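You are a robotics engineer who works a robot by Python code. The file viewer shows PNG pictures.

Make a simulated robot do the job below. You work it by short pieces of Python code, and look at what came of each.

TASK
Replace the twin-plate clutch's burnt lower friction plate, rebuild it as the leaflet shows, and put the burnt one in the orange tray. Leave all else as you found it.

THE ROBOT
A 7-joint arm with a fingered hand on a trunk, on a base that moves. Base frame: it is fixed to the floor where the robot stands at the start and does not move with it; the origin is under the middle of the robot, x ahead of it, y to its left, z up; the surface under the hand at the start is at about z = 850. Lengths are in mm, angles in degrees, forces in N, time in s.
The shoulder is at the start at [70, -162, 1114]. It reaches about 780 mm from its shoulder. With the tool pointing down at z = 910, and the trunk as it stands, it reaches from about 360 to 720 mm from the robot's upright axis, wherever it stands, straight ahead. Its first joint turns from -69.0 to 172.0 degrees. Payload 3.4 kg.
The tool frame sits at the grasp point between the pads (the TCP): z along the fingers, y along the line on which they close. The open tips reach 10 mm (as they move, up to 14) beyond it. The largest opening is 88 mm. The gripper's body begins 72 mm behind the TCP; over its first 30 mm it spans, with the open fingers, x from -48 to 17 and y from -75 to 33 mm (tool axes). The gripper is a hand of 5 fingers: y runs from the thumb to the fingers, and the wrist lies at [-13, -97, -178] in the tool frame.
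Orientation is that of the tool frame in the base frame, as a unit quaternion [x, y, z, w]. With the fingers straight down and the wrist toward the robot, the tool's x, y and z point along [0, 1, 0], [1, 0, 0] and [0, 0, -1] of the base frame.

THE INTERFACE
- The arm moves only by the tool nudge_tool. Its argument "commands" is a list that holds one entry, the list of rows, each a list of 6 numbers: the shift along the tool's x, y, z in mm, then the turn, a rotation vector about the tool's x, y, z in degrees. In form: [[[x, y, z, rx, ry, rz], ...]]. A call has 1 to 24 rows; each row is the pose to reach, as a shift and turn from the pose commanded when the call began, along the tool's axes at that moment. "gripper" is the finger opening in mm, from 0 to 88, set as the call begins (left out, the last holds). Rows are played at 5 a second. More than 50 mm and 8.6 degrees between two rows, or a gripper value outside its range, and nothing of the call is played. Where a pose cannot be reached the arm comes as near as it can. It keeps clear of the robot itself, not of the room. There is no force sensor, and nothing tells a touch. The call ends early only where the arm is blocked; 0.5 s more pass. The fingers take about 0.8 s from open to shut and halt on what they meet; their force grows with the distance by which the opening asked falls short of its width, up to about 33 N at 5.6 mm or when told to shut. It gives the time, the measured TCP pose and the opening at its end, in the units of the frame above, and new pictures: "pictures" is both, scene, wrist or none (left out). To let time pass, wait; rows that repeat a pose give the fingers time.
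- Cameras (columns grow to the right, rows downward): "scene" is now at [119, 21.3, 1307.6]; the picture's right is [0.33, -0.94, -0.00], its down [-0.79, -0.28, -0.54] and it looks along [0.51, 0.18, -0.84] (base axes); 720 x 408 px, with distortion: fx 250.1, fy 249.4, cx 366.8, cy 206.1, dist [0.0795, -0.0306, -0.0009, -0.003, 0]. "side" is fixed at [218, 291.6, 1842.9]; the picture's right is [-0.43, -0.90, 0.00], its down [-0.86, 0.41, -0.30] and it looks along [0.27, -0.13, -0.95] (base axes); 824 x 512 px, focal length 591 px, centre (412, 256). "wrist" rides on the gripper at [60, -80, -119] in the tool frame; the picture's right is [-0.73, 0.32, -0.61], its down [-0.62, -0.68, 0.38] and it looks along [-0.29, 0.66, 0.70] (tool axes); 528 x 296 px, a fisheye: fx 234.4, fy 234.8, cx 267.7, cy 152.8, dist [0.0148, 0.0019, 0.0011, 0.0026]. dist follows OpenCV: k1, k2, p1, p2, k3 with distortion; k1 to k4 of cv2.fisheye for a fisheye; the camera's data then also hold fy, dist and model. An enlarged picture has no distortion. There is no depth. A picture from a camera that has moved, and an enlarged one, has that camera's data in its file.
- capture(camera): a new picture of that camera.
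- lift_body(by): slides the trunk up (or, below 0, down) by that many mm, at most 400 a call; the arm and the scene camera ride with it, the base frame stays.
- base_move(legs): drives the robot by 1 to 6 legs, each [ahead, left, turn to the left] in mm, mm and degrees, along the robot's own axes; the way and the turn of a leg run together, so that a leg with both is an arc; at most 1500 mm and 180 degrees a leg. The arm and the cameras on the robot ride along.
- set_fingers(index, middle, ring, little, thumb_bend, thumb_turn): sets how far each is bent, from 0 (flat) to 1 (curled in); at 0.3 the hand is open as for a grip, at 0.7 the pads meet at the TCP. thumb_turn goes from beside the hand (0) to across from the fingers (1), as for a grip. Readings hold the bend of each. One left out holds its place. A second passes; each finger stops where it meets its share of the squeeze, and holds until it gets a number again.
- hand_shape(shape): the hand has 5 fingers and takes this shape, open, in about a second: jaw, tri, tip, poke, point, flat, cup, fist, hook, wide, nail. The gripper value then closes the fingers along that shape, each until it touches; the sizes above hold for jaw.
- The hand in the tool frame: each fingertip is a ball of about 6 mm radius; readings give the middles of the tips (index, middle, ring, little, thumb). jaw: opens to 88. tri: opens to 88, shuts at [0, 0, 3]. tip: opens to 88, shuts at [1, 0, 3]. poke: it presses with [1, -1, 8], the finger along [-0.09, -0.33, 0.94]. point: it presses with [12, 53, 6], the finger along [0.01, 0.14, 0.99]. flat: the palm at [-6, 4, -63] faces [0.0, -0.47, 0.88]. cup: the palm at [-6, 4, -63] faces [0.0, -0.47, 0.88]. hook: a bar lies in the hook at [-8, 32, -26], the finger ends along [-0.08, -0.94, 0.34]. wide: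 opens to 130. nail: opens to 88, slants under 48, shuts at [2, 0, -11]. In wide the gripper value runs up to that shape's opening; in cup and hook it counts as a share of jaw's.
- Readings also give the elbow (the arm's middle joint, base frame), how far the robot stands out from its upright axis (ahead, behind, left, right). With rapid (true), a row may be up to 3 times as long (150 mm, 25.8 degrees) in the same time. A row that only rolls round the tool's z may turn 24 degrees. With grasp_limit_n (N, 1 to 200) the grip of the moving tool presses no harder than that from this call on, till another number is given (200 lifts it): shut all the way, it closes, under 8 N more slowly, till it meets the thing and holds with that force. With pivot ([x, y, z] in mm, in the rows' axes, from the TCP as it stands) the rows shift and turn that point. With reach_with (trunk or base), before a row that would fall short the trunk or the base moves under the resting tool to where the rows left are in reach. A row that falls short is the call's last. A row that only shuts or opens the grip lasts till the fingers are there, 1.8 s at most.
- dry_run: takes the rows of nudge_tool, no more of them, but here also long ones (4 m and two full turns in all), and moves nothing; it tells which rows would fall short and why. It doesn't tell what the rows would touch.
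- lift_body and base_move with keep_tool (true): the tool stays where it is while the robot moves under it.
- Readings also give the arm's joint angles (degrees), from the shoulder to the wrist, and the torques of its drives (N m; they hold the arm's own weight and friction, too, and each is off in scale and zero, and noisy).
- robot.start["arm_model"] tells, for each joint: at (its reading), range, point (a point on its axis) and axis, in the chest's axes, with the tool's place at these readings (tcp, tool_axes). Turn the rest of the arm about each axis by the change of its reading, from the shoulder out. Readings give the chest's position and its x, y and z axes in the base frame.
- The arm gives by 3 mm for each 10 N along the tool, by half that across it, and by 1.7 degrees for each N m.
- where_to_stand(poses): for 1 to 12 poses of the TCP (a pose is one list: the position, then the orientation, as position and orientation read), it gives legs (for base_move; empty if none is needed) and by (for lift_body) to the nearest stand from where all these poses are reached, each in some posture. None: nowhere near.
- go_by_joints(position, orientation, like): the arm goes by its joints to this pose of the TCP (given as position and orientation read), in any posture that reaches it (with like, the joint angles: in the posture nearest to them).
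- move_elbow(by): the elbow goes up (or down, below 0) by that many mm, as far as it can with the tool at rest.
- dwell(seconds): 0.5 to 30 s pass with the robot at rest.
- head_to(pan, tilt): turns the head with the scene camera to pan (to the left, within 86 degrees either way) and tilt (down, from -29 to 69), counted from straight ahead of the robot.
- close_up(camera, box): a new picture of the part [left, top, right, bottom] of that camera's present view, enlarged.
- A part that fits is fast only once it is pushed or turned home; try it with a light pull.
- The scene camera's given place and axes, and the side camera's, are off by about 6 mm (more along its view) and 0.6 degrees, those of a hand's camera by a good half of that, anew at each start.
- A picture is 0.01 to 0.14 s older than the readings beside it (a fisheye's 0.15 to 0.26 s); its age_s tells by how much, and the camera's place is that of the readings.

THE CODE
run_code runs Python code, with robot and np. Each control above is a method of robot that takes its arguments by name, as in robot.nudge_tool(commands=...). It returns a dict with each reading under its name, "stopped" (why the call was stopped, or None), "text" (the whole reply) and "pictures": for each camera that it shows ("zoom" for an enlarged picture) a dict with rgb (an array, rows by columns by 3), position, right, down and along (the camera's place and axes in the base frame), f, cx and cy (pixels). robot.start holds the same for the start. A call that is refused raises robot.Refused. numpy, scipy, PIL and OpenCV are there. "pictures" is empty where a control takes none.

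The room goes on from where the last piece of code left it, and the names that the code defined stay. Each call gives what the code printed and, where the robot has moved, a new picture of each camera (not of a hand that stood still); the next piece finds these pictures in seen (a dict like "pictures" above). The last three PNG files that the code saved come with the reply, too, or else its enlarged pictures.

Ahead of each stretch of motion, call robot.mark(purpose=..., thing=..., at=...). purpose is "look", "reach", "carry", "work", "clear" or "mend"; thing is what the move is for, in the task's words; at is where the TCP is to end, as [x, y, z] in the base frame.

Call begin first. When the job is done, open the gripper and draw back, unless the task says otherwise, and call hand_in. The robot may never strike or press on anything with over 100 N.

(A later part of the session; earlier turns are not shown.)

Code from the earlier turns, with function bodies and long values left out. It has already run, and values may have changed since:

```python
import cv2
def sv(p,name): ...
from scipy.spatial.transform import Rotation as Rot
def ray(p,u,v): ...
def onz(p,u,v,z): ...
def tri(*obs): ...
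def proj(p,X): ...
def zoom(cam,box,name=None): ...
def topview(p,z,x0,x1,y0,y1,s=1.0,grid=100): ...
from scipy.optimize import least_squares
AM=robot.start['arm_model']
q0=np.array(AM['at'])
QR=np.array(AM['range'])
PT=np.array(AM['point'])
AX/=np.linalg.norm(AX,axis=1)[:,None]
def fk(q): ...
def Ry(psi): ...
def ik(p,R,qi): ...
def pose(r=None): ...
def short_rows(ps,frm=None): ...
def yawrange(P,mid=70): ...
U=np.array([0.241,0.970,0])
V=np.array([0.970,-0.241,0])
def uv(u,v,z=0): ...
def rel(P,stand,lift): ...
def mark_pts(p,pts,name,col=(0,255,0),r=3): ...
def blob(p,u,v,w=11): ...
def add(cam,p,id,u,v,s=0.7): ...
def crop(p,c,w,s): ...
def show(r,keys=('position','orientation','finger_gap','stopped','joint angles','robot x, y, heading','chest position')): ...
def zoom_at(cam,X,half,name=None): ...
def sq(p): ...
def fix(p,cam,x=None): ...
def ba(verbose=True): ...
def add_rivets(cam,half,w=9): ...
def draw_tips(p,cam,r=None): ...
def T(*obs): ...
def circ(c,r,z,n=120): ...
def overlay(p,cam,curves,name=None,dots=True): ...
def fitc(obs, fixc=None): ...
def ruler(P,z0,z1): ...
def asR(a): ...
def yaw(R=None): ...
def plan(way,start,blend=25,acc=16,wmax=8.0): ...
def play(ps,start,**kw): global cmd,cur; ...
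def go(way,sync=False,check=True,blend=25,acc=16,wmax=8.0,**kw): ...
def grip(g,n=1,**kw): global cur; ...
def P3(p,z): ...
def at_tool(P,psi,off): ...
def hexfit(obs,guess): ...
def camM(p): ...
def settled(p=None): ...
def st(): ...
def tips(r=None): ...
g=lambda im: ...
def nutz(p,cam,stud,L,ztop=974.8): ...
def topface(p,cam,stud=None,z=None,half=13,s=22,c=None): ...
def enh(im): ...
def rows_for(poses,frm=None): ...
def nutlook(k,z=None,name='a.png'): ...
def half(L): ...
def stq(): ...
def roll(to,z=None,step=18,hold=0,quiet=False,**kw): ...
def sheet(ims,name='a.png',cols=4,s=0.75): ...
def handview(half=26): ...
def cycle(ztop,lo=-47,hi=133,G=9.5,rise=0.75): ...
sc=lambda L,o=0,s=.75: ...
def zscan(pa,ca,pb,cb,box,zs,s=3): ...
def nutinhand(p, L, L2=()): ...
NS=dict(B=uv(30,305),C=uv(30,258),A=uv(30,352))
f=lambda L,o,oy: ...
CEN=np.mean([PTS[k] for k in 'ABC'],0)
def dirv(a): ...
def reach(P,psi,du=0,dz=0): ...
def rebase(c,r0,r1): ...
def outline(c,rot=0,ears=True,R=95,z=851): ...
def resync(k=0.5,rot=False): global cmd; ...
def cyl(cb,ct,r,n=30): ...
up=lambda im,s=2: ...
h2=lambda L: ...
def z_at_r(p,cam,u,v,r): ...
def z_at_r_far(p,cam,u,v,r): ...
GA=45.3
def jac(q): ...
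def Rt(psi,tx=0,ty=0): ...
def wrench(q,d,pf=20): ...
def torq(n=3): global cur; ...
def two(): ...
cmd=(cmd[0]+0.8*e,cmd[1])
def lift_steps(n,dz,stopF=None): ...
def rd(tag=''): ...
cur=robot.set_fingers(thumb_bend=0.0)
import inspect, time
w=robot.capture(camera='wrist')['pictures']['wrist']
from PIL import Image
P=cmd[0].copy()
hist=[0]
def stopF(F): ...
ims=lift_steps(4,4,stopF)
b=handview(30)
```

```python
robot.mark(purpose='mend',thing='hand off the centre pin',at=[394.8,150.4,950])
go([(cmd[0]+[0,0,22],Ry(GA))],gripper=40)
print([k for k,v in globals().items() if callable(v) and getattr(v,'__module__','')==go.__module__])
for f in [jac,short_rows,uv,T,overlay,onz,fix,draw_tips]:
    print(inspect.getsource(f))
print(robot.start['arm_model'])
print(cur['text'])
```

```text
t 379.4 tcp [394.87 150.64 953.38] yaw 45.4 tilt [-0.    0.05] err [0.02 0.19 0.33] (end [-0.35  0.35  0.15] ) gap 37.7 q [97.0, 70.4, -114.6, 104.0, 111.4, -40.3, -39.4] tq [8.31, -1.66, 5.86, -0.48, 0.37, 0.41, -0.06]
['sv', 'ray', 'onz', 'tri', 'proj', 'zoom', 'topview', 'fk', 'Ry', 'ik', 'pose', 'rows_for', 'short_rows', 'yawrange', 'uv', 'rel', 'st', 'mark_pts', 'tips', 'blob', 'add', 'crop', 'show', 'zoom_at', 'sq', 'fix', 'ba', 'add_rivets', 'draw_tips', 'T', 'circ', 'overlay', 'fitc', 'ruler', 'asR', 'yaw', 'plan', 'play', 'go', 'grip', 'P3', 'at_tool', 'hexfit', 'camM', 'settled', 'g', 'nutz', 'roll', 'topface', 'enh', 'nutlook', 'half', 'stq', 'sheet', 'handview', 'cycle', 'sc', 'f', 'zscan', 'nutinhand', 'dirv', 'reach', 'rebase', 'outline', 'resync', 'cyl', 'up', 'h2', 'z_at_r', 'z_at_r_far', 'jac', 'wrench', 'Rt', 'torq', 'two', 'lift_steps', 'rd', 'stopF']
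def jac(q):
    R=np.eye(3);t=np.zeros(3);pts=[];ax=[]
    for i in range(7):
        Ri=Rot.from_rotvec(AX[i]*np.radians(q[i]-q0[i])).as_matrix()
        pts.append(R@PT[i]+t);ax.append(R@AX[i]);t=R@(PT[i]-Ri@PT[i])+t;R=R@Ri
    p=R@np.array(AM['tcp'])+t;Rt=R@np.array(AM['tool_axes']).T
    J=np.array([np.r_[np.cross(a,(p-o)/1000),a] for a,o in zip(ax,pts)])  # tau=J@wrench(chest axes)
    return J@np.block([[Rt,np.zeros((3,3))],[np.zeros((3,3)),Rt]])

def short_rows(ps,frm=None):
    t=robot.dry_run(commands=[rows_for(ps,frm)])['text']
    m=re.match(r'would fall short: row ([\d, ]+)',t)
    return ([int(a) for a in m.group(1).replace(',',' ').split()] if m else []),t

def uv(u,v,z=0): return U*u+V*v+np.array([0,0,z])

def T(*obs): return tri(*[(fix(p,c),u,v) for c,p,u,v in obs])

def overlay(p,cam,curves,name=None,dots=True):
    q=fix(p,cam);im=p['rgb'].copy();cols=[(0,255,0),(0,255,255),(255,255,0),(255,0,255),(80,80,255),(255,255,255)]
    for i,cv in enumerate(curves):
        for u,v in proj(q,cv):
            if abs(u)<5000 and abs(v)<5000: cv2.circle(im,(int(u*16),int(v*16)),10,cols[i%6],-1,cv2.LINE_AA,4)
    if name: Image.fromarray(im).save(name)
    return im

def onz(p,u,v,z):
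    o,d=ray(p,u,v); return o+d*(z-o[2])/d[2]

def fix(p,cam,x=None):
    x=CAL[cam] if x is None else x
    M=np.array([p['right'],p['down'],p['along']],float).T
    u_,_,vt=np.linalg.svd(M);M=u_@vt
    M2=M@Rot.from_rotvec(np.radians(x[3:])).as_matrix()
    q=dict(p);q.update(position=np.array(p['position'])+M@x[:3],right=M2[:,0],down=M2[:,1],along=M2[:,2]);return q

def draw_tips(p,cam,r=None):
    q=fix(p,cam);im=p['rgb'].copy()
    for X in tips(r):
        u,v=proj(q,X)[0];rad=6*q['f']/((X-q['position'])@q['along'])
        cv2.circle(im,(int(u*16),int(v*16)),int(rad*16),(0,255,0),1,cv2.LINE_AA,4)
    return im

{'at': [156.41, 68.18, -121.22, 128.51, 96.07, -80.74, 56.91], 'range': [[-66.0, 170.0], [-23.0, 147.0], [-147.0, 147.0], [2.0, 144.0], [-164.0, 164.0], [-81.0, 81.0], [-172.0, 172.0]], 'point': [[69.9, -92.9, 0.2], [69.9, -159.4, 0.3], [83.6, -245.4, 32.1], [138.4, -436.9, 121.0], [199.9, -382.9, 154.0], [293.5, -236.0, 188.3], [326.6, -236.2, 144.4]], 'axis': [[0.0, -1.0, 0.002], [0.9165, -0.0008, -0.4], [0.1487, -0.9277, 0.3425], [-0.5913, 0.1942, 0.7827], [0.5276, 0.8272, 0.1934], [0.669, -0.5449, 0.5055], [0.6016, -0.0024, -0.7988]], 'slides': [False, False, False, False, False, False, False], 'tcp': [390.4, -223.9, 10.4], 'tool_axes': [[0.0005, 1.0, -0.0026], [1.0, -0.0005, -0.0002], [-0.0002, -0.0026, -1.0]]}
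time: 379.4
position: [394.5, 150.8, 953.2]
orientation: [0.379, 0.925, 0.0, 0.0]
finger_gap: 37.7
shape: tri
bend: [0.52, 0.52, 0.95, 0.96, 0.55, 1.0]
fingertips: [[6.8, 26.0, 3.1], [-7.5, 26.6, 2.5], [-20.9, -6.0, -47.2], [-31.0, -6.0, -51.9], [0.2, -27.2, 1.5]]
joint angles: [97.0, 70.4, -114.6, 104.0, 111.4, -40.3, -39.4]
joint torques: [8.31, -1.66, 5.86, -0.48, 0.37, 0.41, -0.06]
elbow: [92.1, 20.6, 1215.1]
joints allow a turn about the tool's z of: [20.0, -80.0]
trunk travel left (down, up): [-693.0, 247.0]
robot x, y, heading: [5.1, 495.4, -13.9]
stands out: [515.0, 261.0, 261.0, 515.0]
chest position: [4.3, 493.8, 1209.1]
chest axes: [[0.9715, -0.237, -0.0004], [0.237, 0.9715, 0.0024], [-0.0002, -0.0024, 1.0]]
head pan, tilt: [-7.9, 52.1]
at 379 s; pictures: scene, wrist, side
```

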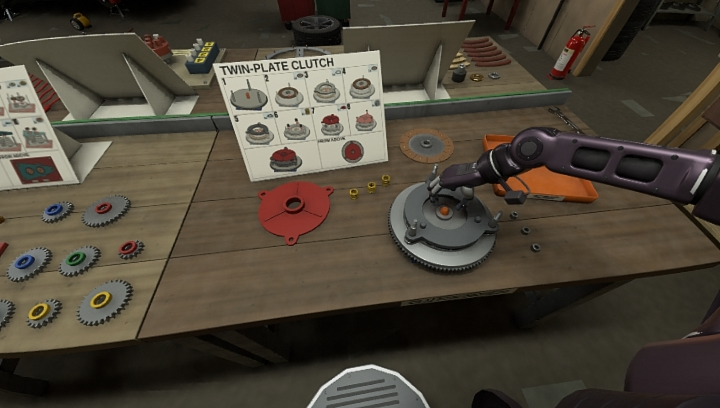

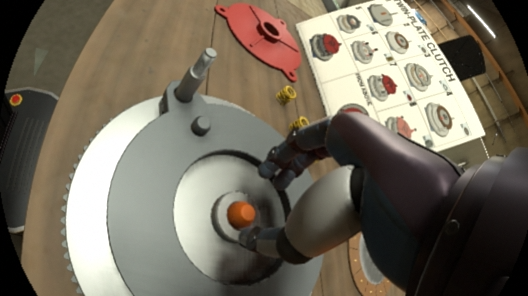

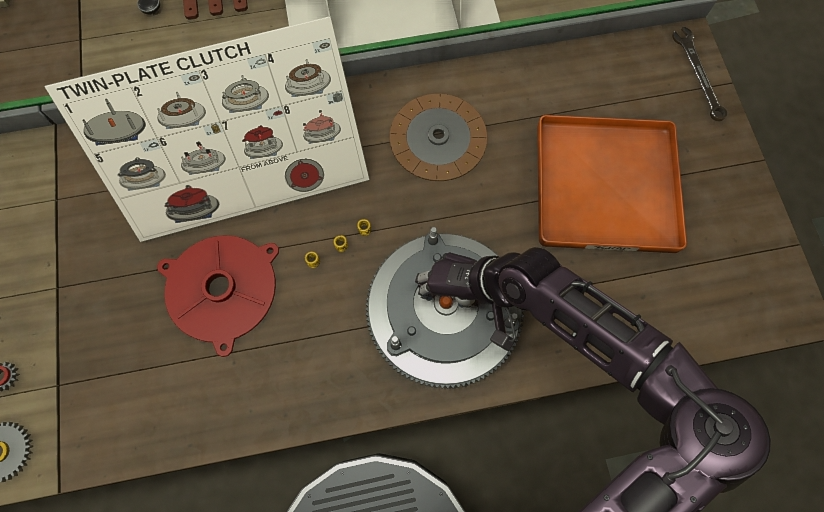

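```python
p=fix(seen['side'],'side')
for n,(u,v,z) in dict(trayFL=(541,246,872),trayFR=(686,250,872),trayBL=(540,116,872),trayBR=(674,120,872),edgeL=(60,492,850.5),edgeR=(820,343,850.5),far=(60,130,850.5)).items():
    X=onz(p,u,v,z);print(n,X,X@U,X@V)
for k in NS: print(k,NS[k],P3(NS[k],0)@U,P3(NS[k],0)@V)
zoom('scene',[490,190,580,270],'a.png')
zoom('side',[520,215,700,290],'b.png');
```

```text
trayFL [421.31 -51.8  872.  ] 51.29043175020462 421.1590533677435
trayFR [ 305.96 -274.64  872.  ] -192.66878226195766 362.96714803819765
trayBL [ 646.35 -176.92  872.  ] -15.837098893443208 669.5970499370834
trayBR [ 530.44 -397.96  872.  ] -258.18517369222747 610.4312032430183
edgeL [397.23 820.95 850.5 ] 892.0542585763491 187.46288641972524
edgeR [  71.24 -397.85  850.5 ] -368.7486905456054 164.9848945216582
far [1025.16  649.13  850.5 ] 876.7238203226954 837.9609729777932
B [303.08 -44.41   0.  ] 29.969429999999992 304.68920499999996
C [257.49 -33.08   0.  ] 29.96943 257.737098
A [348.67 -55.73   0.  ] 29.969430000000006 351.641312
at 379 s; pictures: a.png, b.png
```

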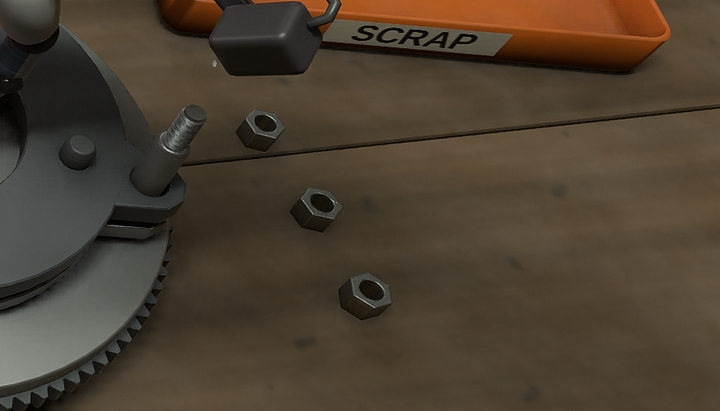

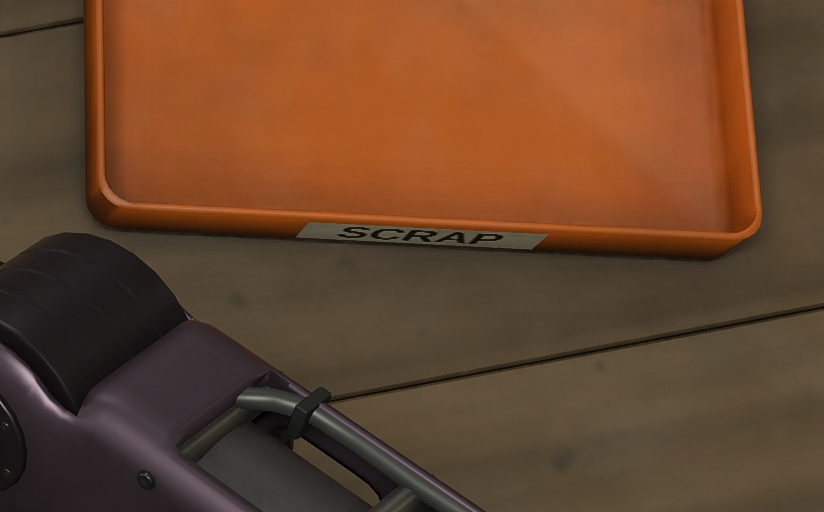

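```python
def chest(u,v,h,dz):
    Rz=Rot.from_euler('z',h,degrees=True).as_matrix();return uv(u,v,1109.5+dz),Rz
def ikm(P,R,C,qi,mg=12):
    c,Rz=C;p=Rz.T@(P-c);Rc=Rz.T@R
    def res(q):
        a,b,_=fk(q);lo=np.maximum(0,QR[:,0]+mg-q);hi=np.maximum(0,q-QR[:,1]+mg)
        return np.r_[a-p,200*Rot.from_matrix(b@Rc.T).as_rotvec(),0.003*(q-qi),0.05*(lo+hi)]
    s=least_squares(res,qi,max_nfev=25);q=s.x
    m=np.minimum(q-QR[:,0],QR[:,1]-q)
    return q,np.linalg.norm(s.fun[:6]),m.min(),m.argmin()
qn=np.array(cur['joint angles'])
def holdposes(c,psi,z0,zt=1010):
    d=dirv(psi);T0=P3(c,0)-74*d
    return [(P3(T0,z0),Rt(psi,0)),(P3(T0,z0+10),Rt(psi,30)),(P3(T0,zt),Rt(psi,22))]
print(dirv(0))
t0=time.time()
for (u,v,h,dz) in [(481,-114,-14,100),(481,-114,-14,250),(420,-200,-14,100),(420,-200,-14,250),(420,-114,-14,200),(300,-200,-14,100),(300,-200,-14,250),(300,-100,-14,200),(300,-60,-14,200)]:
    C=chest(u,v,h,dz);out=[]
    for nm,ps in [('cl',holdposes(CEN,-14.7,923)),('cl105',holdposes(CEN,105.3,923)),('L',holdposes(uv(490,292),-14.7,862)),('L20',holdposes(uv(490,292),20,862)),('R',holdposes(uv(-25,285),10,862))]:
        q=qn;r=[]
        for P,R in ps:
            q,e,m,j=ikm(P,R,C,q);r.append('%s%d/%d'%('X' if e>3 else '',m,j+1))
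        out.append(nm+' '+','.join(r))
    print((u,v,h,dz),' | '.join(out))
print(time.time()-t0)
```

```text
[1. 0. 0.]
(481, -114, -14, 100) cl 6/4,11/6,11/6 | cl105 -4/6,11/3,8/6 | L -50/5,-20/3,-1/3 | L20 8/4,11/6,10/4 | R 11/3,11/3,0/6
(481, -114, -14, 250) cl -11/5,-35/3,-41/3 | cl105 X-5/6,11/3,15/3 | L -11/5,-22/5,-31/6 | L20 -7/5,-33/3,-24/3 | R -7/5,37/5,32/6
(420, -200, -14, 100) cl 13/6,11/6,11/6 | cl105 X-16/6,11/6,2/6 | L -38/2,0/3,11/3 | L20 -16/3,11/3,19/3 | R 23/5,16/3,11/6
(420, -200, -14, 250) cl -24/5,-20/3,-34/3 | cl105 X1/5,11/3,10/6 | L -29/5,-48/5,-30/6 | L20 -18/5,-26/3,11/3 | R 11/5,33/4,29/6
(420, -114, -14, 200) cl -19/5,-36/3,-38/3 | cl105 5/6,11/3,17/3 | L -34/5,-43/5,-34/6 | L20 -18/5,-28/3,-14/3 | R -19/5,41/6,26/6
(300, -200, -14, 100) cl 11/6,11/6,11/6 | cl105 X-12/6,-35/4,-32/4 | L -21/2,9/2,10/2 | L20 -21/5,6/2,14/2 | R 25/3,23/3,11/6
(300, -200, -14, 250) cl -37/5,-24/3,-4/3 | cl105 X6/6,11/3,15/3 | L -59/5,-55/5,-18/6 | L20 -36/5,-38/3,5/2 | R 13/3,17/3,21/3
(300, -100, -14, 200) cl -28/5,-40/5,-44/6 | cl105 19/6,11/3,19/3 | L -61/5,-31/5,-23/6 | L20 -34/5,-78/5,-38/6 | R -21/3,-23/3,-10/7
(300, -60, -14, 200) cl -24/5,-58/5,-47/6 | cl105 20/6,21/6,15/6 | L -57/5,-27/5,-22/2 | L20 -25/5,-17/6,-39/6 | R 11/3,12/3,16/4
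13.616201162338257
at 379 s; pictures: none, as the robot has not moved
```

```python
K_=[np.array([[0,-a[2],a[1]],[a[2],0,-a[0]],[-a[1],a[0],0]]) for a in (AX[i]/np.linalg.norm(AX[i]) for i in range(7))];K2_=[k@k for k in K_]
TCP0=np.array(AM['tcp']);TA0=np.array(AM['tool_axes']).T;u_,_,vt_=np.linalg.svd(TA0);TA0=u_@vt_
def fj(q):
    R=np.eye(3);t=np.zeros(3);pts=np.zeros((7,3));ax=np.zeros((7,3));a=np.radians(q-q0)
    for i in range(7):
        Ri=np.eye(3)+np.sin(a[i])*K_[i]+(1-np.cos(a[i]))*K2_[i]
        pts[i]=R@PT[i]+t;ax[i]=R@AX[i];t=R@(PT[i]-Ri@PT[i])+t;R=R@Ri
    p=R@TCP0+t
    return p,R@TA0,np.vstack([np.cross(ax,p-pts).T,200*ax.T])*np.pi/180,pts
def ikb(P,R,C,qi,it=70):
    c,Rz=C;p=Rz.T@(P-c);Rc=Rz.T@R;q=np.array(qi,float)
    for k in range(it):
        a,b,J,pts=fj(q);E=Rc@b.T;e=np.r_[p-a,100*np.array([E[2,1]-E[1,2],E[0,2]-E[2,0],E[1,0]-E[0,1]])]
        dq=J.T@np.linalg.solve(J@J.T+0.05*np.eye(6),e);s=np.abs(dq).max();dq*=min(1,8/max(s,1e-9))
        if k<it-6:
            n=np.linalg.svd(J)[2][-1];gq=np.exp(-(q-QR[:,0])/8)-np.exp(-(QR[:,1]-q)/8);d=n@gq/np.abs(gq).sum()
            dq+=n*np.clip(8*d,-3,3)
        q+=dq
    m=np.minimum(q-QR[:,0],QR[:,1]-q)
    return q,np.linalg.norm(e),m.min(),m.argmin()
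def ev(C,sets):
    out=[]
    for nm,ps in sets:
        q=qn;r=[]
        for P,R in ps:
            q,e,m,j=ikb(P,R,C,q);r.append('%s%d/%d'%('X' if e>3 else '',m,j+1))
        out.append(nm+' '+','.join(r))
    return ' | '.join(out)
sets=[('cl',holdposes(CEN,-14.7,923)),('L',holdposes(uv(490,292),-14.7,862)),('L20',holdposes(uv(490,292),20,862)),('R',holdposes(uv(-25,285),10,862))]
t0=time.time()
for (u,v,h,dz) in [(481,-114,-14,100),(481,-114,-14,200),(420,-200,-14,100),(420,-200,-14,200),(480,-200,-14,150),(480,-260,-14,150),(420,-114,-14,150),(300,-200,-14,100),(300,-200,-14,200),(300,-100,-14,200),(300,-60,-14,100)]:
    print((u,v,h,dz),ev(chest(u,v,h,dz),sets))
print(time.time()-t0)
```

```text
(481, -114, -14, 100) cl 6/4,16/6,11/6 | L -4/6,20/3,11/4 | L20 8/4,22/6,10/4 | R 10/5,23/6,7/6
(481, -114, -14, 200) cl 18/4,24/6,19/6 | L -9/6,20/6,15/4 | L20 24/6,23/6,14/4 | R 33/6,35/6,24/6
(420, -200, -14, 100) cl 20/6,20/6,18/6 | L 10/6,22/6,23/6 | L20 25/6,25/6,26/6 | R 39/5,23/6,9/6
(420, -200, -14, 200) cl 25/6,25/6,23/6 | L 5/6,23/6,22/6 | L20 30/6,26/6,27/6 | R 41/6,33/6,24/6
(480, -200, -14, 150) cl 28/4,23/6,20/6 | L 6/6,23/6,22/6 | L20 31/6,26/6,26/6 | R 30/6,24/6,15/6
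(480, -260, -14, 150) cl 34/6,23/6,22/6 | L 15/6,24/6,23/6 | L20 38/6,26/6,26/6 | R X9/4,X2/4,-15/4
(420, -114, -14, 150) cl 8/4,20/6,14/4 | L -13/6,20/6,21/4 | L20 12/6,23/6,18/4 | R -3/5,32/6,25/6
(300, -200, -14, 100) cl 15/6,22/6,21/6 | L 4/2,8/2,9/2 | L20 23/6,14/2,19/2 | R 40/4,24/6,12/6
(300, -200, -14, 200) cl 15/6,24/6,23/6 | L 5/6,5/2,8/2 | L20 26/6,12/2,18/2 | R 55/4,34/6,25/6
(300, -100, -14, 200) cl -3/6,21/6,17/4 | L -13/6,8/2,5/2 | L20 11/6,15/2,16/2 | R 31/5,-35/3,-57/3
(300, -60, -14, 100) cl -3/4,12/4,4/4 | L -7/2,6/2,5/2 | L20 6/6,13/2,15/2 | R 20/4,21/4,12/4
5.770833492279053
at 379 s; pictures: none, as the robot has not moved
```

```python
p0,R0=settled()
ps_=zoom_at('scene',p0+[0,0,35],30,'a.png')
def toolplane(p,cam,pose_,x,y0=-75,y1=65,z0=-100,z1=20,s=6,name=None,grid=10):
    q=fix(p,cam);ys=y1-(np.arange(int((y1-y0)*s))+.5)/s;zs=z0+(np.arange(int((z1-z0)*s))+.5)/s
    Z,Y=np.meshgrid(zs,ys,indexing='ij');X=pose_[0]+np.stack([np.full(Y.size,x),Y.ravel(),Z.ravel()],1)@pose_[1].T
    m=proj(q,X).reshape(*Y.shape,2).astype(np.float32);im=cv2.remap(g(p['rgb']),m[...,0],m[...,1],cv2.INTER_CUBIC).copy()
    for y in range(int(np.ceil(y0/grid))*grid,y1,grid):
        for z in range(int(np.ceil(z0/grid))*grid,z1,grid):
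            cv2.circle(im,(int((y1-y)*s),int((z-z0)*s)),1,(0,255,0),-1)
            if y==-70: cv2.putText(im,str(z),(int((y1-y)*s)-10,int((z-z0)*s)),0,.4,(255,255,0),1)
        cv2.putText(im,str(y),(int((y1-y)*s)-8,im.shape[0]-4),0,.4,(255,255,0),1)
    if name: Image.fromarray(im).save(name)
    return im
toolplane(ps_,'scene',(p0,R0),10,name='b.png');print(R0.T@(np.array(ps_['position'])-p0))
```

```text
[ 403.99   26.83 -456.74]
at 379 s; pictures: a.png, b.png
```

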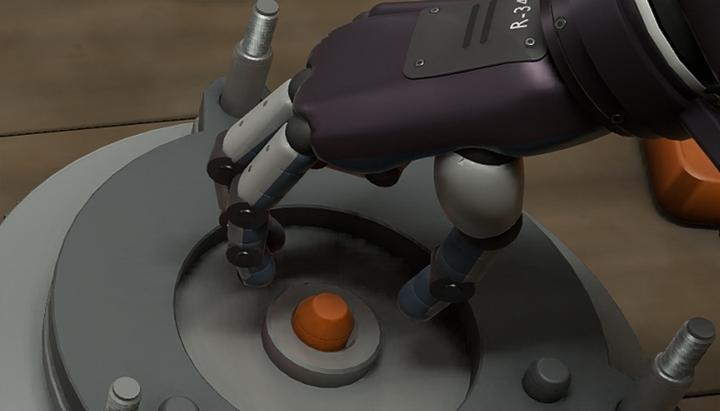

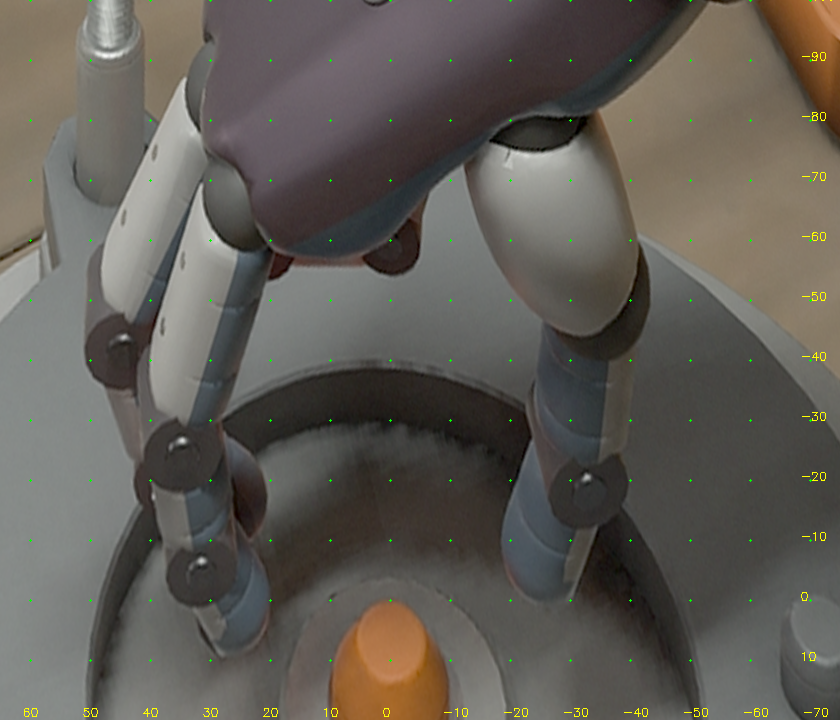

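```python
robot.mark(purpose='reach',thing='nut (as a prop for the rings)',at=[303,-44,862])
cur=robot.lift_body(by=100);print(cur['text'])
p,R=settled();cmd=((p+pose()[0])/2,Ry(yaw(R)))
z1=zoom_at('scene',P3(NS['B'],860),26)
im=overlay(dict(z1,rgb=g(z1['rgb'])),'scene',[circ(NS[k],r,862.5,30) for k in 'ABC' for r in (5,)],'a.png')
PK=uv(490,305);PSI=-14.7
PROP={'R':PK+76*dirv(PSI+180+55),'L':PK+76*dirv(PSI+180-55)};print(PROP)
for k,c in list(NS.items()):
    for psi in (35,): print(k,psi,short_rows([(P3(c,1000),Ry(psi)),(P3(c,862),Ry(psi))],cmd)[1][:150])
for k,c in PROP.items():
    for psi in (35,50,65): print(k,psi,short_rows([(P3(c,1000),Ry(psi)),(P3(c,862),Ry(psi))],cmd)[1][:150])
for nm,c,z in (('cl',CEN,923),('pk',PK,862)):
    T0=P3(c,0)-82*dirv(PSI)
    for d in (-11,11):
        ps=[(P3(T0,1010),Rt(PSI+d,10)),(P3(T0,z+10),Rt(PSI+d,10)),(P3(T0,z),Rt(PSI+d,-7 if nm=='cl' else 10)),(P3(T0,z+10),Rt(PSI+d,30)),(P3(T0,1010),Rt(PSI+d,22))]
        print(nm,d,short_rows(ps,cmd)[1][:200])
```

```text
time: 381.1
position: [392.9, 150.4, 1053.2]
orientation: [0.379, 0.925, 0.0, 0.0]
finger_gap: 39.7
shape: tri
bend: [0.52, 0.52, 0.95, 0.96, 0.52, 1.0]
fingertips: [[6.8, 26.0, 3.1], [-7.5, 26.6, 2.5], [-20.9, -6.0, -47.2], [-31.0, -6.0, -51.9], [0.2, -27.2, 1.5]]
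joint angles: [101.1, 70.0, -118.9, 104.3, 112.9, -39.5, -39.8]
joint torques: [9.2, -1.91, 5.99, -0.2, 0.3, 0.23, 0.02]
elbow: [92.0, 22.1, 1316.1]
trunk travel left (down, up): [-793.0, 147.0]
robot x, y, heading: [5.0, 495.3, -13.9]
stands out: [515.0, 261.0, 261.0, 516.0]
chest position: [5.1, 494.1, 1305.1]
chest axes: [[0.9714, -0.2373, -0.0006], [0.2373, 0.9714, 0.0023], [0.0001, -0.0023, 1.0]]
head pan, tilt: [-7.9, 52.1]
{'R': array([355.98, 352.64,   0.  ]), 'L': array([387.57, 473.07,   0.  ])}
B 35 every row is in reach
fingertips at the last pose, as now bent (base frame): [[209.0, 98.0, 859.0], [217.0, 86.0, 859.0], [199.0, 57.0, 909.0], [204.0
C 35 every row is in reach
fingertips at the last pose, as now bent (base frame): [[185.0, 138.0, 859.0], [193.0, 127.0, 859.0], [175.0, 97.0, 909.0], [180
A 35 every row is in reach
fingertips at the last pose, as now bent (base frame): [[233.0, 58.0, 860.0], [241.0, 46.0, 860.0], [223.0, 17.0, 910.0], [228.0
R 35 every row is in reach
fingertips at the last pose, as now bent (base frame): [[529.0, 339.0, 858.0], [537.0, 328.0, 858.0], [519.0, 298.0, 908.0], [52
R 50 every row is in reach
fingertips at the last pose, as now bent (base frame): [[523.0, 343.0, 858.0], [534.0, 334.0, 858.0], [524.0, 301.0, 908.0], [53
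R 65 every row is in reach
fingertips at the last pose, as now bent (base frame): [[516.0, 345.0, 858.0], [529.0, 339.0, 858.0], [528.0, 305.0, 908.0], [53
L 35 would fall short: row 2 (row 2: the arm is stretched; short by 10.0 mm and 0.0 degrees; the last pose is in reach with the trunk moved by -150.0 mm; w
L 50 would fall short: row 2 (row 2: the arm is stretched; short by 55.0 mm and 0.0 degrees; the last pose is in reach with the trunk moved by -100.0 mm; w
L 65 would fall short: row 2 (row 2: the arm is stretched; short by 126.0 mm and 0.0 degrees; the last pose is in reach with the trunk moved by -150.0 mm; 
cl -11 every row is in reach
fingertips at the last pose, as now bent (base frame): [[377.0, 217.0, 997.0], [371.0, 205.0, 997.0], [355.0, 197.0, 1056.0], [351.0, 188.0, 1061.0], [330.0, 232.0, 1018.0]]
cl 11 every row is in reach
fingertips at the last pose, as now bent (base frame): [[376.0, 226.0, 997.0], [375.0, 213.0, 997.0], [364.0, 200.0, 1056.0], [364.0, 190.0, 1061.0], [327.0, 223.0, 1018.0]]
pk -11 every row is in reach
fingertips at the last pose, as now bent (base frame): [[570.0, 380.0, 997.0], [564.0, 368.0, 997.0], [548.0, 360.0, 1055.0], [544.0, 351.0, 1060.0], [523.0, 395.0, 1017.0]]
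pk 11 every row is in reach
fingertips at the last pose, as now bent (base frame): [[569.0, 390.0, 997.0], [569.0, 376.0, 997.0], [557.0, 363.0, 1055.0], [557.0, 353.0, 1060.0], [520.0, 386.0, 1017.0]]
at 381 s; pictures: scene, wrist, side, a.png
```

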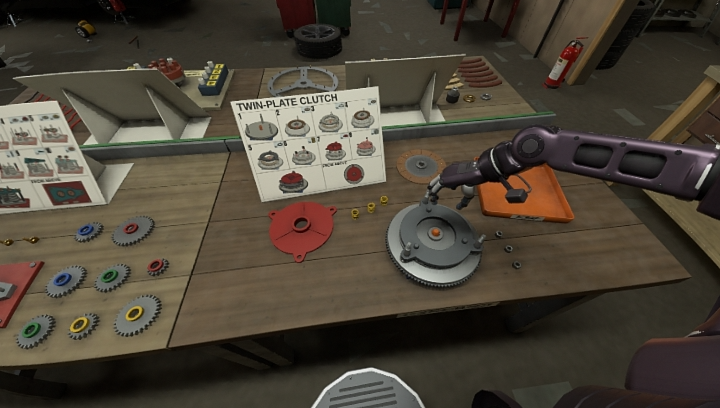

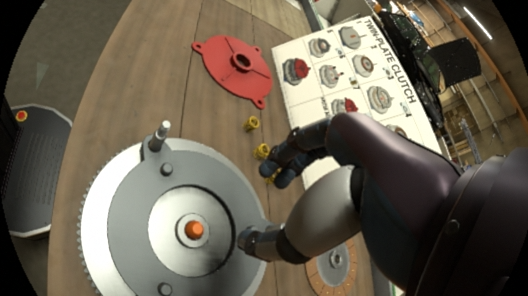

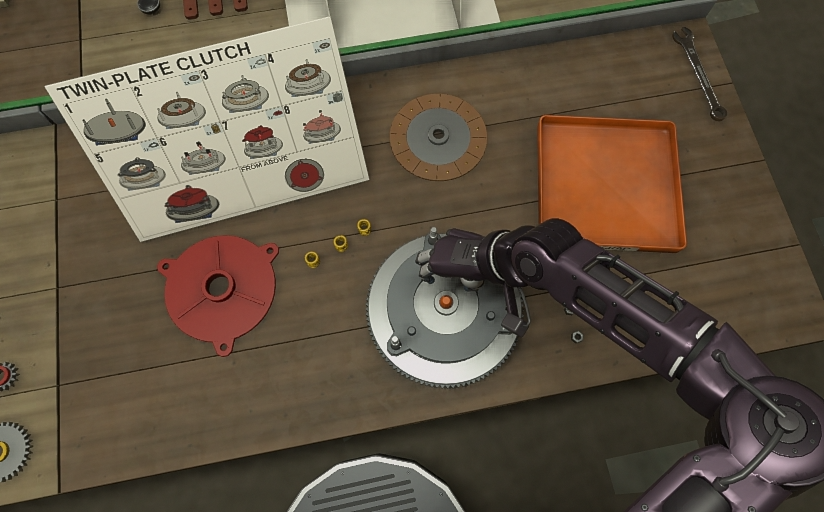

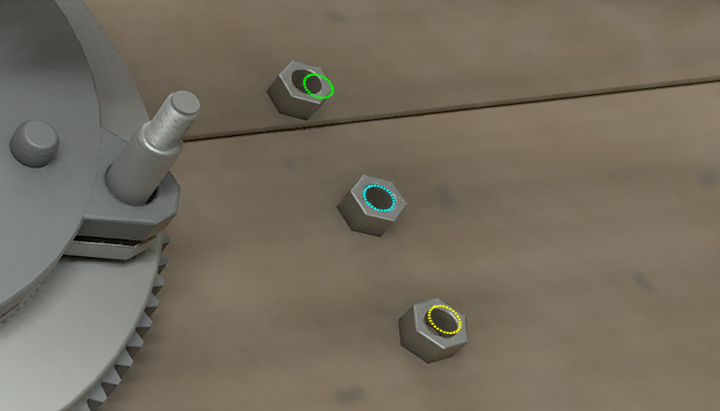

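```python
print(cmd, pose())
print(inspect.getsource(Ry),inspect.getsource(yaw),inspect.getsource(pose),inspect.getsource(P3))
print(robot.dry_run(commands=[[[0,0,0,0,0,0]]])['text'])
print(robot.dry_run(commands=[[[0,-100,0,0,0,0]]])['text'])
print(robot.dry_run(commands=[[[100,0,0,0,0,0]]])['text'])
ps=[(P3(NS['B'],1000),Ry(35)),(P3(NS['B'],862),Ry(35))]
print(rows_for(ps,cmd));print(short_rows(ps,cmd)[1])
```

```text
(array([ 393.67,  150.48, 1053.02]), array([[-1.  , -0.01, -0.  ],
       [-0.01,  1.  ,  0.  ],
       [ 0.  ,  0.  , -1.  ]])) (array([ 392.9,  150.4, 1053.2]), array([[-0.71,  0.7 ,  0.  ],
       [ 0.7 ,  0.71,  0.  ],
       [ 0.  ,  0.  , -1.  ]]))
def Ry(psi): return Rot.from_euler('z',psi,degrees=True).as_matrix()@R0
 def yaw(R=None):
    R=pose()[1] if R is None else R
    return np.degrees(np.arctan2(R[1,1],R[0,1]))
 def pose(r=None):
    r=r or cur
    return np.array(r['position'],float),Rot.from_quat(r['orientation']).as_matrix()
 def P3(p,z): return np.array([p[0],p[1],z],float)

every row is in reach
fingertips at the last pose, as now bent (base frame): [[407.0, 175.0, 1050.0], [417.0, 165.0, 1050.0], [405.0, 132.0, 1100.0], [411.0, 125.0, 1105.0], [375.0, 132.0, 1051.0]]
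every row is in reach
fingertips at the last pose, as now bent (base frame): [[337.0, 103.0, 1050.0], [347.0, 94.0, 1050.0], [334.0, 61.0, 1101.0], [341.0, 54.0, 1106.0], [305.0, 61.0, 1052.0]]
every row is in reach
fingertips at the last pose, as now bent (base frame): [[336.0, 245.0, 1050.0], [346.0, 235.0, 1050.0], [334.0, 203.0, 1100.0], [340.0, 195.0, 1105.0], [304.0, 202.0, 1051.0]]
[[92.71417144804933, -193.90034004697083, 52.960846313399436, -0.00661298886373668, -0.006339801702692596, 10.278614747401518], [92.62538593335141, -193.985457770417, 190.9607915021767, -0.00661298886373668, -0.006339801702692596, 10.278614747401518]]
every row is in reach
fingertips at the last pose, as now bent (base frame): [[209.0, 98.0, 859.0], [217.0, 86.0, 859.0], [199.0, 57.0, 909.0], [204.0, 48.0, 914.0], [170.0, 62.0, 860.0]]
at 381 s; pictures: scene, wrist, side
```

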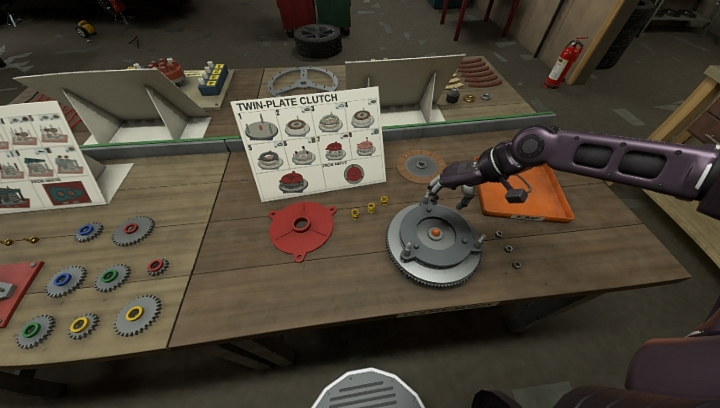

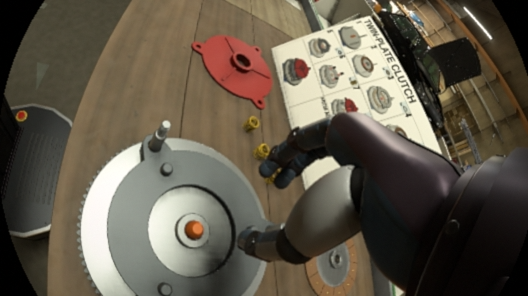

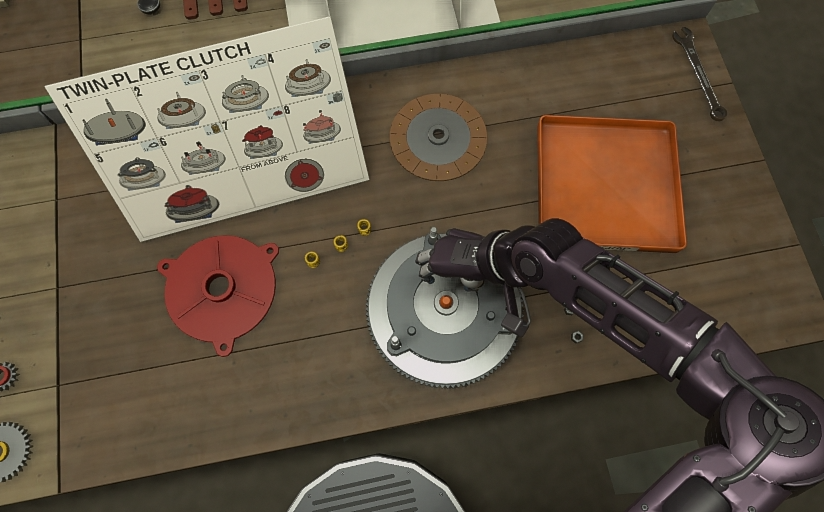

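```python
def Ry(psi):
    c_,s_=np.cos(np.radians(psi)),np.sin(np.radians(psi));return np.array([[-s_,c_,0],[c_,s_,0],[0,0,-1.]])
R0=Ry(0)
p,R=settled();cmd=((p+pose()[0])/2,Ry(yaw(R)));print(cmd)
def chk(ps): 
    s,t=short_rows(ps,cmd);return 'ok' if not s else t[:170]
q=fix(z1,'scene')
NS2={k:onz(q,u,v,862.5) for k,(u,v) in dict(A=(306,81),B=(380,197),C=(442,318)).items()};print(NS2)
for k,c in NS2.items():
    for psi in (35,): print(k,psi,chk([(P3(c,1000),Ry(psi)),(P3(c,862),Ry(psi))]))
for k,c in PROP.items():
    for psi in (20,35,50,65): print(k,psi,chk([(P3(c,1000),Ry(psi)),(P3(c,862),Ry(psi))]))
for nm,c,z in (('cl',CEN,923),('pk',PK,862)):
    T0=P3(c,0)-82*dirv(PSI)
    for d in (-11,11):
        ps=[(P3(T0,1010),Rt(PSI+d,10)),(P3(T0,z+10),Rt(PSI+d,10)),(P3(T0,z),Rt(PSI+d,-7 if nm=='cl' else 10)),(P3(T0,z+10),Rt(PSI+d,30)),(P3(T0,1010),Rt(PSI+d,22))]
        print(nm,d,chk(ps))
```

```text
(array([ 393.67,  150.48, 1053.02]), array([[-0.71,  0.7 ,  0.  ],
       [ 0.7 ,  0.71,  0.  ],
       [ 0.  ,  0.  , -1.  ]]))
{'A': array([351.97, -53.01, 862.5 ]), 'B': array([303.09, -45.05, 862.5 ]), 'C': array([258.05, -32.6 , 862.5 ])}
A 35 ok
B 35 ok
C 35 ok
R 20 ok
R 35 ok
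R 50 ok
R 65 ok
L 20 ok
L 35 ok
L 50 ok
L 65 ok
cl -11 ok
cl 11 ok
pk -11 ok
pk 11 ok
at 381 s; pictures: scene, wrist, side
```

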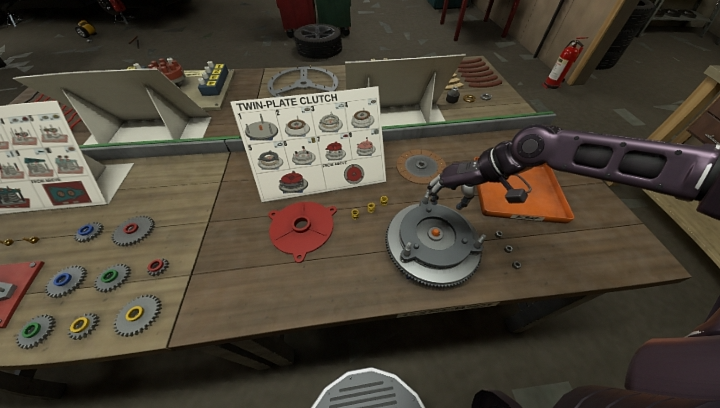

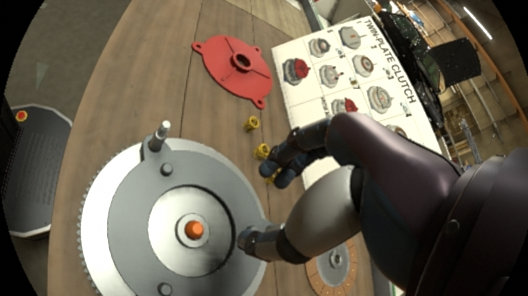

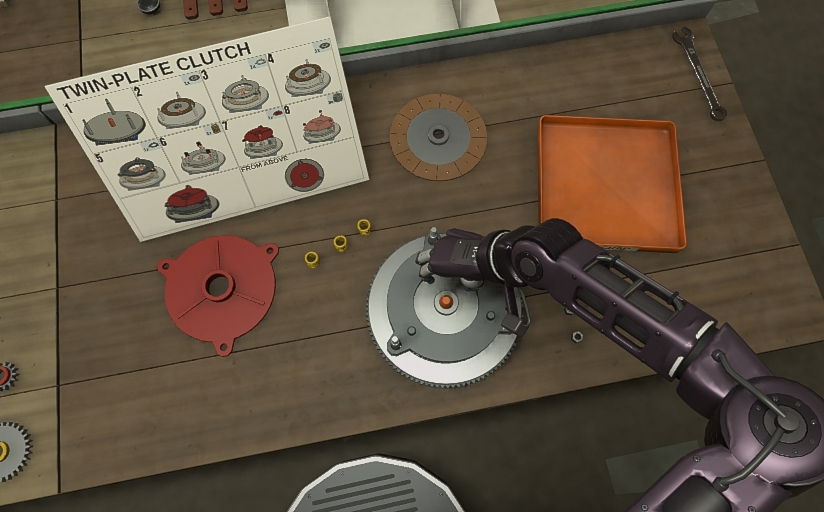

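```python
c=NS2['C']
robot.mark(purpose='reach',thing='nut (as a prop for the rings)',at=[float(c[0]),float(c[1]),862.5])
go([(P3(c,990),35,45,45),(P3(c,872),35,30)],gripper=30)
resync(0.7)
go([(P3(c,862.3),35,8)])
b=handview(30);Image.fromarray(g(b['rgb'])).save('b.png')
grip(9.5,3,grasp_limit_n=8)
b=handview(30);Image.fromarray(g(b['rgb'])).save('c.png')
```

```text
t 383.8 tcp [259.91 -33.05 873.92] yaw 35.0 tilt [ 0.19 -0.27] err [ 1.86 -0.45  1.92] (end [ 0.25 -2.    0.9 ] ) gap 28.7 q [51.8, 75.0, -101.2, 63.6, 162.3, -40.7, -109.7] tq [6.4, 7.35, 3.51, -0.85, 0.32, -0.12, 0.04]
t 384.6 tcp [259.24 -32.98 861.77] yaw 35.0 tilt [ 0.11 -0.24] err [ 1.19 -0.38 -0.53] (end [-0.55  0.3   1.  ] ) gap 28.7 q [49.6, 73.5, -100.4, 61.7, 164.1, -40.7, -111.7] tq [5.81, 7.05, 3.75, -0.97, 0.32, -0.14, -0.02]
t 386.3 tcp [259.45 -32.76 861.89] yaw 35.0 tilt [ 0.12 -0.24] err [ 1.41 -0.17 -0.41] (end [-0.25  0.5   1.1 ] ) gap 12.5 q [49.6, 73.6, -100.4, 61.8, 164.0, -40.7, -111.7] tq [6.19, 7.16, 3.64, -1.18, 0.38, -0.2, -0.02]
tips [[6.8, 11.2, 3.5], [-7.2, 9.8, 3.3], [-21.0, -5.8, -51.8], [-30.3, -7.6, -56.4], [-0.3, -13.0, 1.6]]
at 386 s; pictures: scene, wrist, side, b.png, c.png
```

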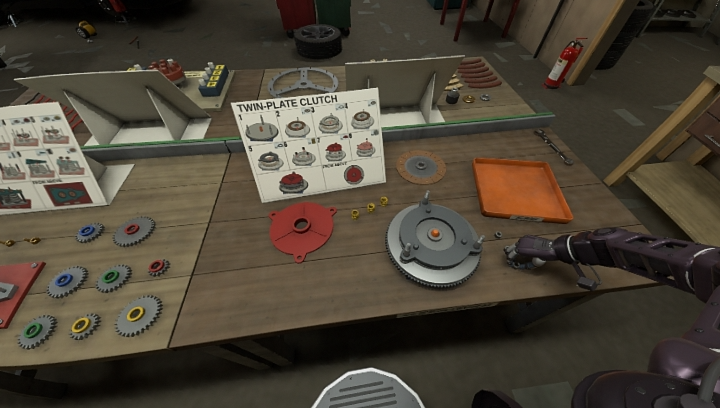

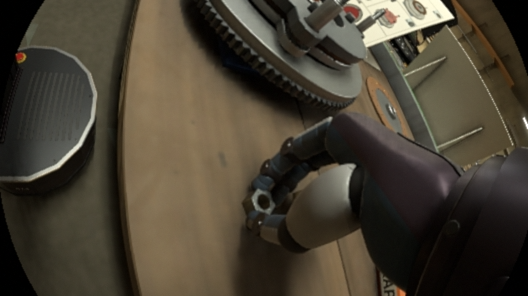

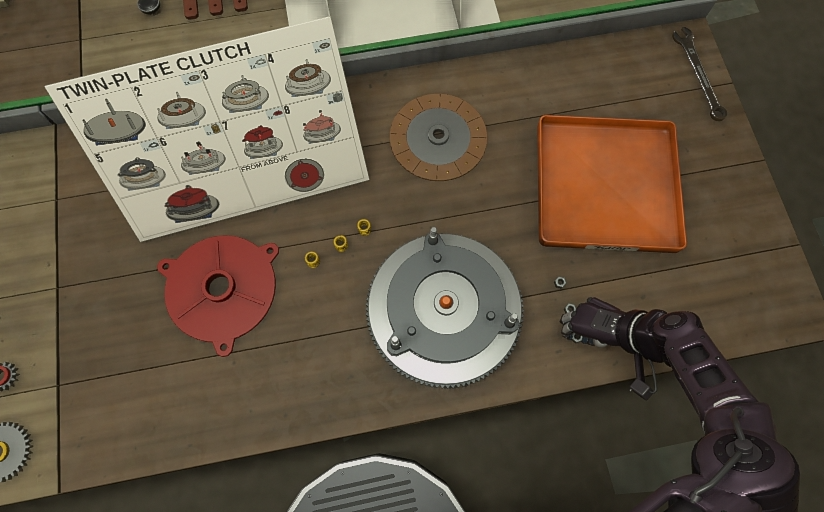

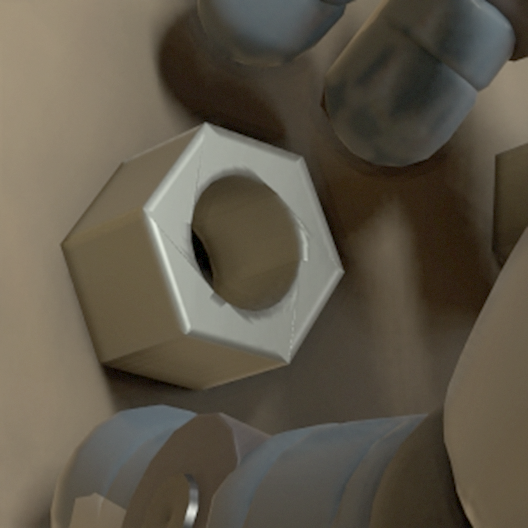

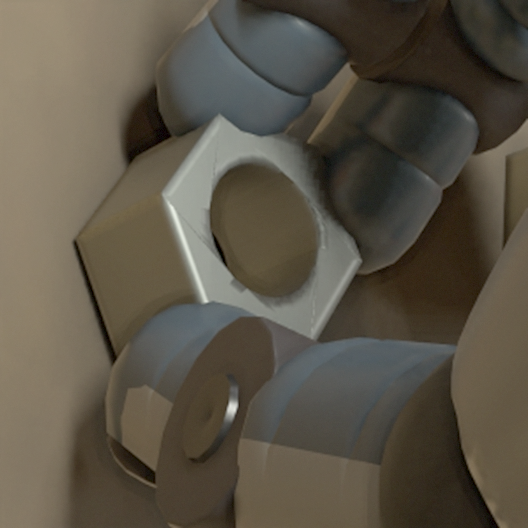

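```python
c=NS2['C'];d=PROP['L']
robot.mark(purpose='carry',thing='nut (as a prop for the rings)',at=[float(d[0]),float(d[1]),862])
go([(P3(c,1012),35,40,50),(P3(d,1012),50,45,70),(P3(d,872),50,35)])
resync(0.7)
go([(P3(d,862.0),50,6)])
b=handview(30);Image.fromarray(g(b['rgb'])).save('b.png')
robot.mark(purpose='clear',thing='nut (as a prop for the rings)',at=[float(d[0]),float(d[1]),900])
grip(30,2)
b=handview(30);Image.fromarray(g(b['rgb'])).save('c.png')
```

```text
t 391.0 tcp [388.13 475.75 869.09] yaw 50.1 tilt [-0.13 -0.13] err [ 0.55  2.68 -2.91] (end [-0.37  2.83 -3.3 ] ) gap 11.2 q [46.1, 25.4, -89.2, 102.4, 33.7, -46.7, 22.3] tq [9.02, -0.88, 4.45, 2.39, -0.09, 0.47, -0.05]
t 392.0 tcp [387.23 472.38 862.15] yaw 50.0 tilt [-0.   -0.04] err [-0.34 -0.7   0.15] (end [-0.17 -1.37  0.6 ] ) gap 9.0 q [46.1, 25.7, -90.4, 101.0, 33.5, -44.6, 22.3] tq [8.5, 0.87, 3.28, 1.81, 0.03, -0.13, -0.05]
t 393.4 tcp [387.92 472.19 861.7 ] yaw 50.1 tilt [ 0.05 -0.12] err [ 0.35 -0.88 -0.3 ] (end [ 0.43 -1.97 -2.1 ] ) gap 29.3 q [46.1, 25.7, -90.5, 100.9, 33.3, -44.6, 22.4] tq [9.38, -0.62, 4.41, 2.54, 0.02, 0.32, -0.03]
tips [[6.7, 21.7, 4.7], [-7.7, 21.0, 3.0], [-21.2, -5.7, -47.3], [-30.2, -7.9, -51.5], [0.1, -22.1, 2.2]]
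at 393 s; pictures: scene, wrist, side, b.png, c.png
```

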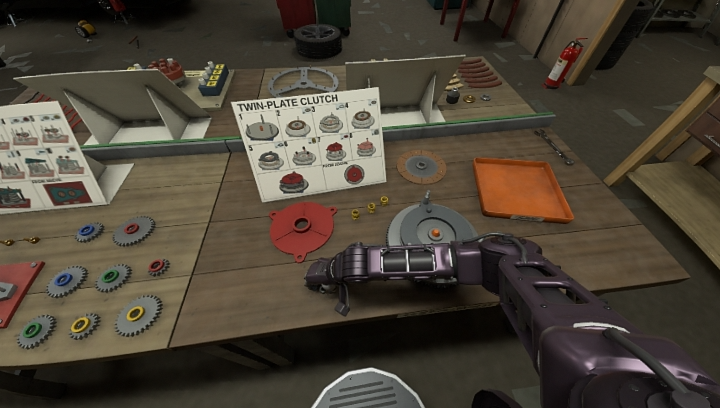

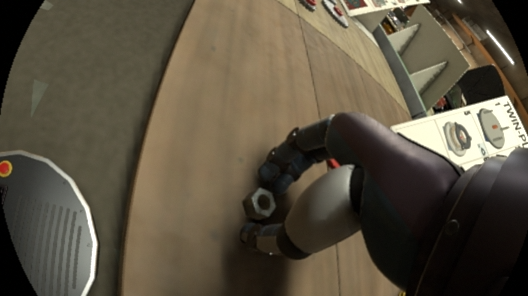

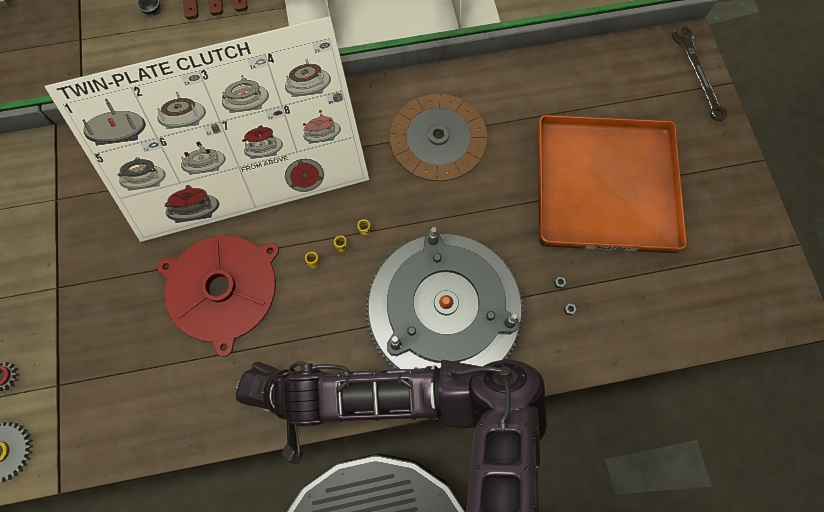

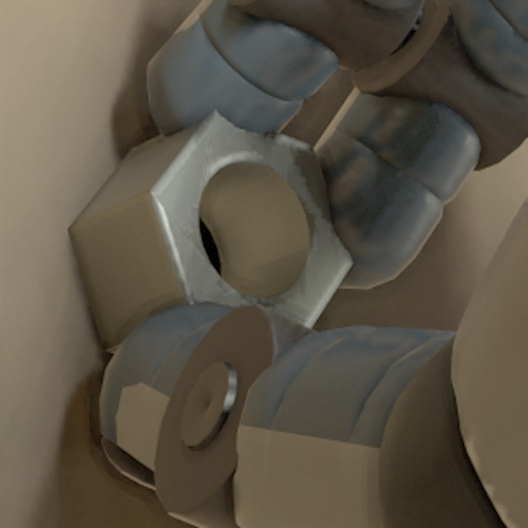

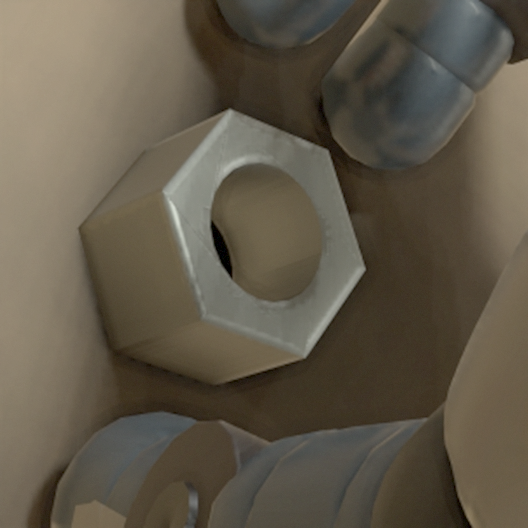

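```python
print('elbow',cur['elbow'])
d=PROP['L'];c=NS2['B']
robot.mark(purpose='reach',thing='second nut (as a prop for the rings)',at=[float(c[0]),float(c[1]),862.5])
go([(P3(d,1015),50,40,60),(P3(c,1015),35,45,50),(P3(c,873),35,35)])
resync(0.7)
go([(P3(c,862.3),35,8)])
b=handview(30);Image.fromarray(g(b['rgb'])).save('b.png')
print('elbow',cur['elbow'])
```

```text
elbow [211.8, 168.9, 1105.7]
t 398.0 tcp [304.57 -45.71 874.7 ] yaw 35.0 tilt [ 0.17 -0.35] err [ 1.48 -0.66  1.7 ] (end [-0.29 -0.45  1.2 ] ) gap 28.9 q [43.5, 67.8, -79.5, 52.6, 145.0, -48.8, -99.0] tq [6.62, 8.34, 4.11, -0.42, 0.41, -0.03, 0.02]
t 398.9 tcp [303.86 -45.28 864.77] yaw 35.1 tilt [ 0.22 -0.34] err [ 0.77 -0.23  2.47] (end [-0.39 -0.15  0.4 ] ) gap 28.9 q [42.2, 65.8, -78.7, 49.6, 145.7, -49.3, -100.8] tq [6.86, 8.47, 4.09, -0.86, 0.49, -0.11, -0.08]
elbow [72.2, 37.8, 1197.2]
at 399 s; pictures: scene, wrist, side, b.png
```

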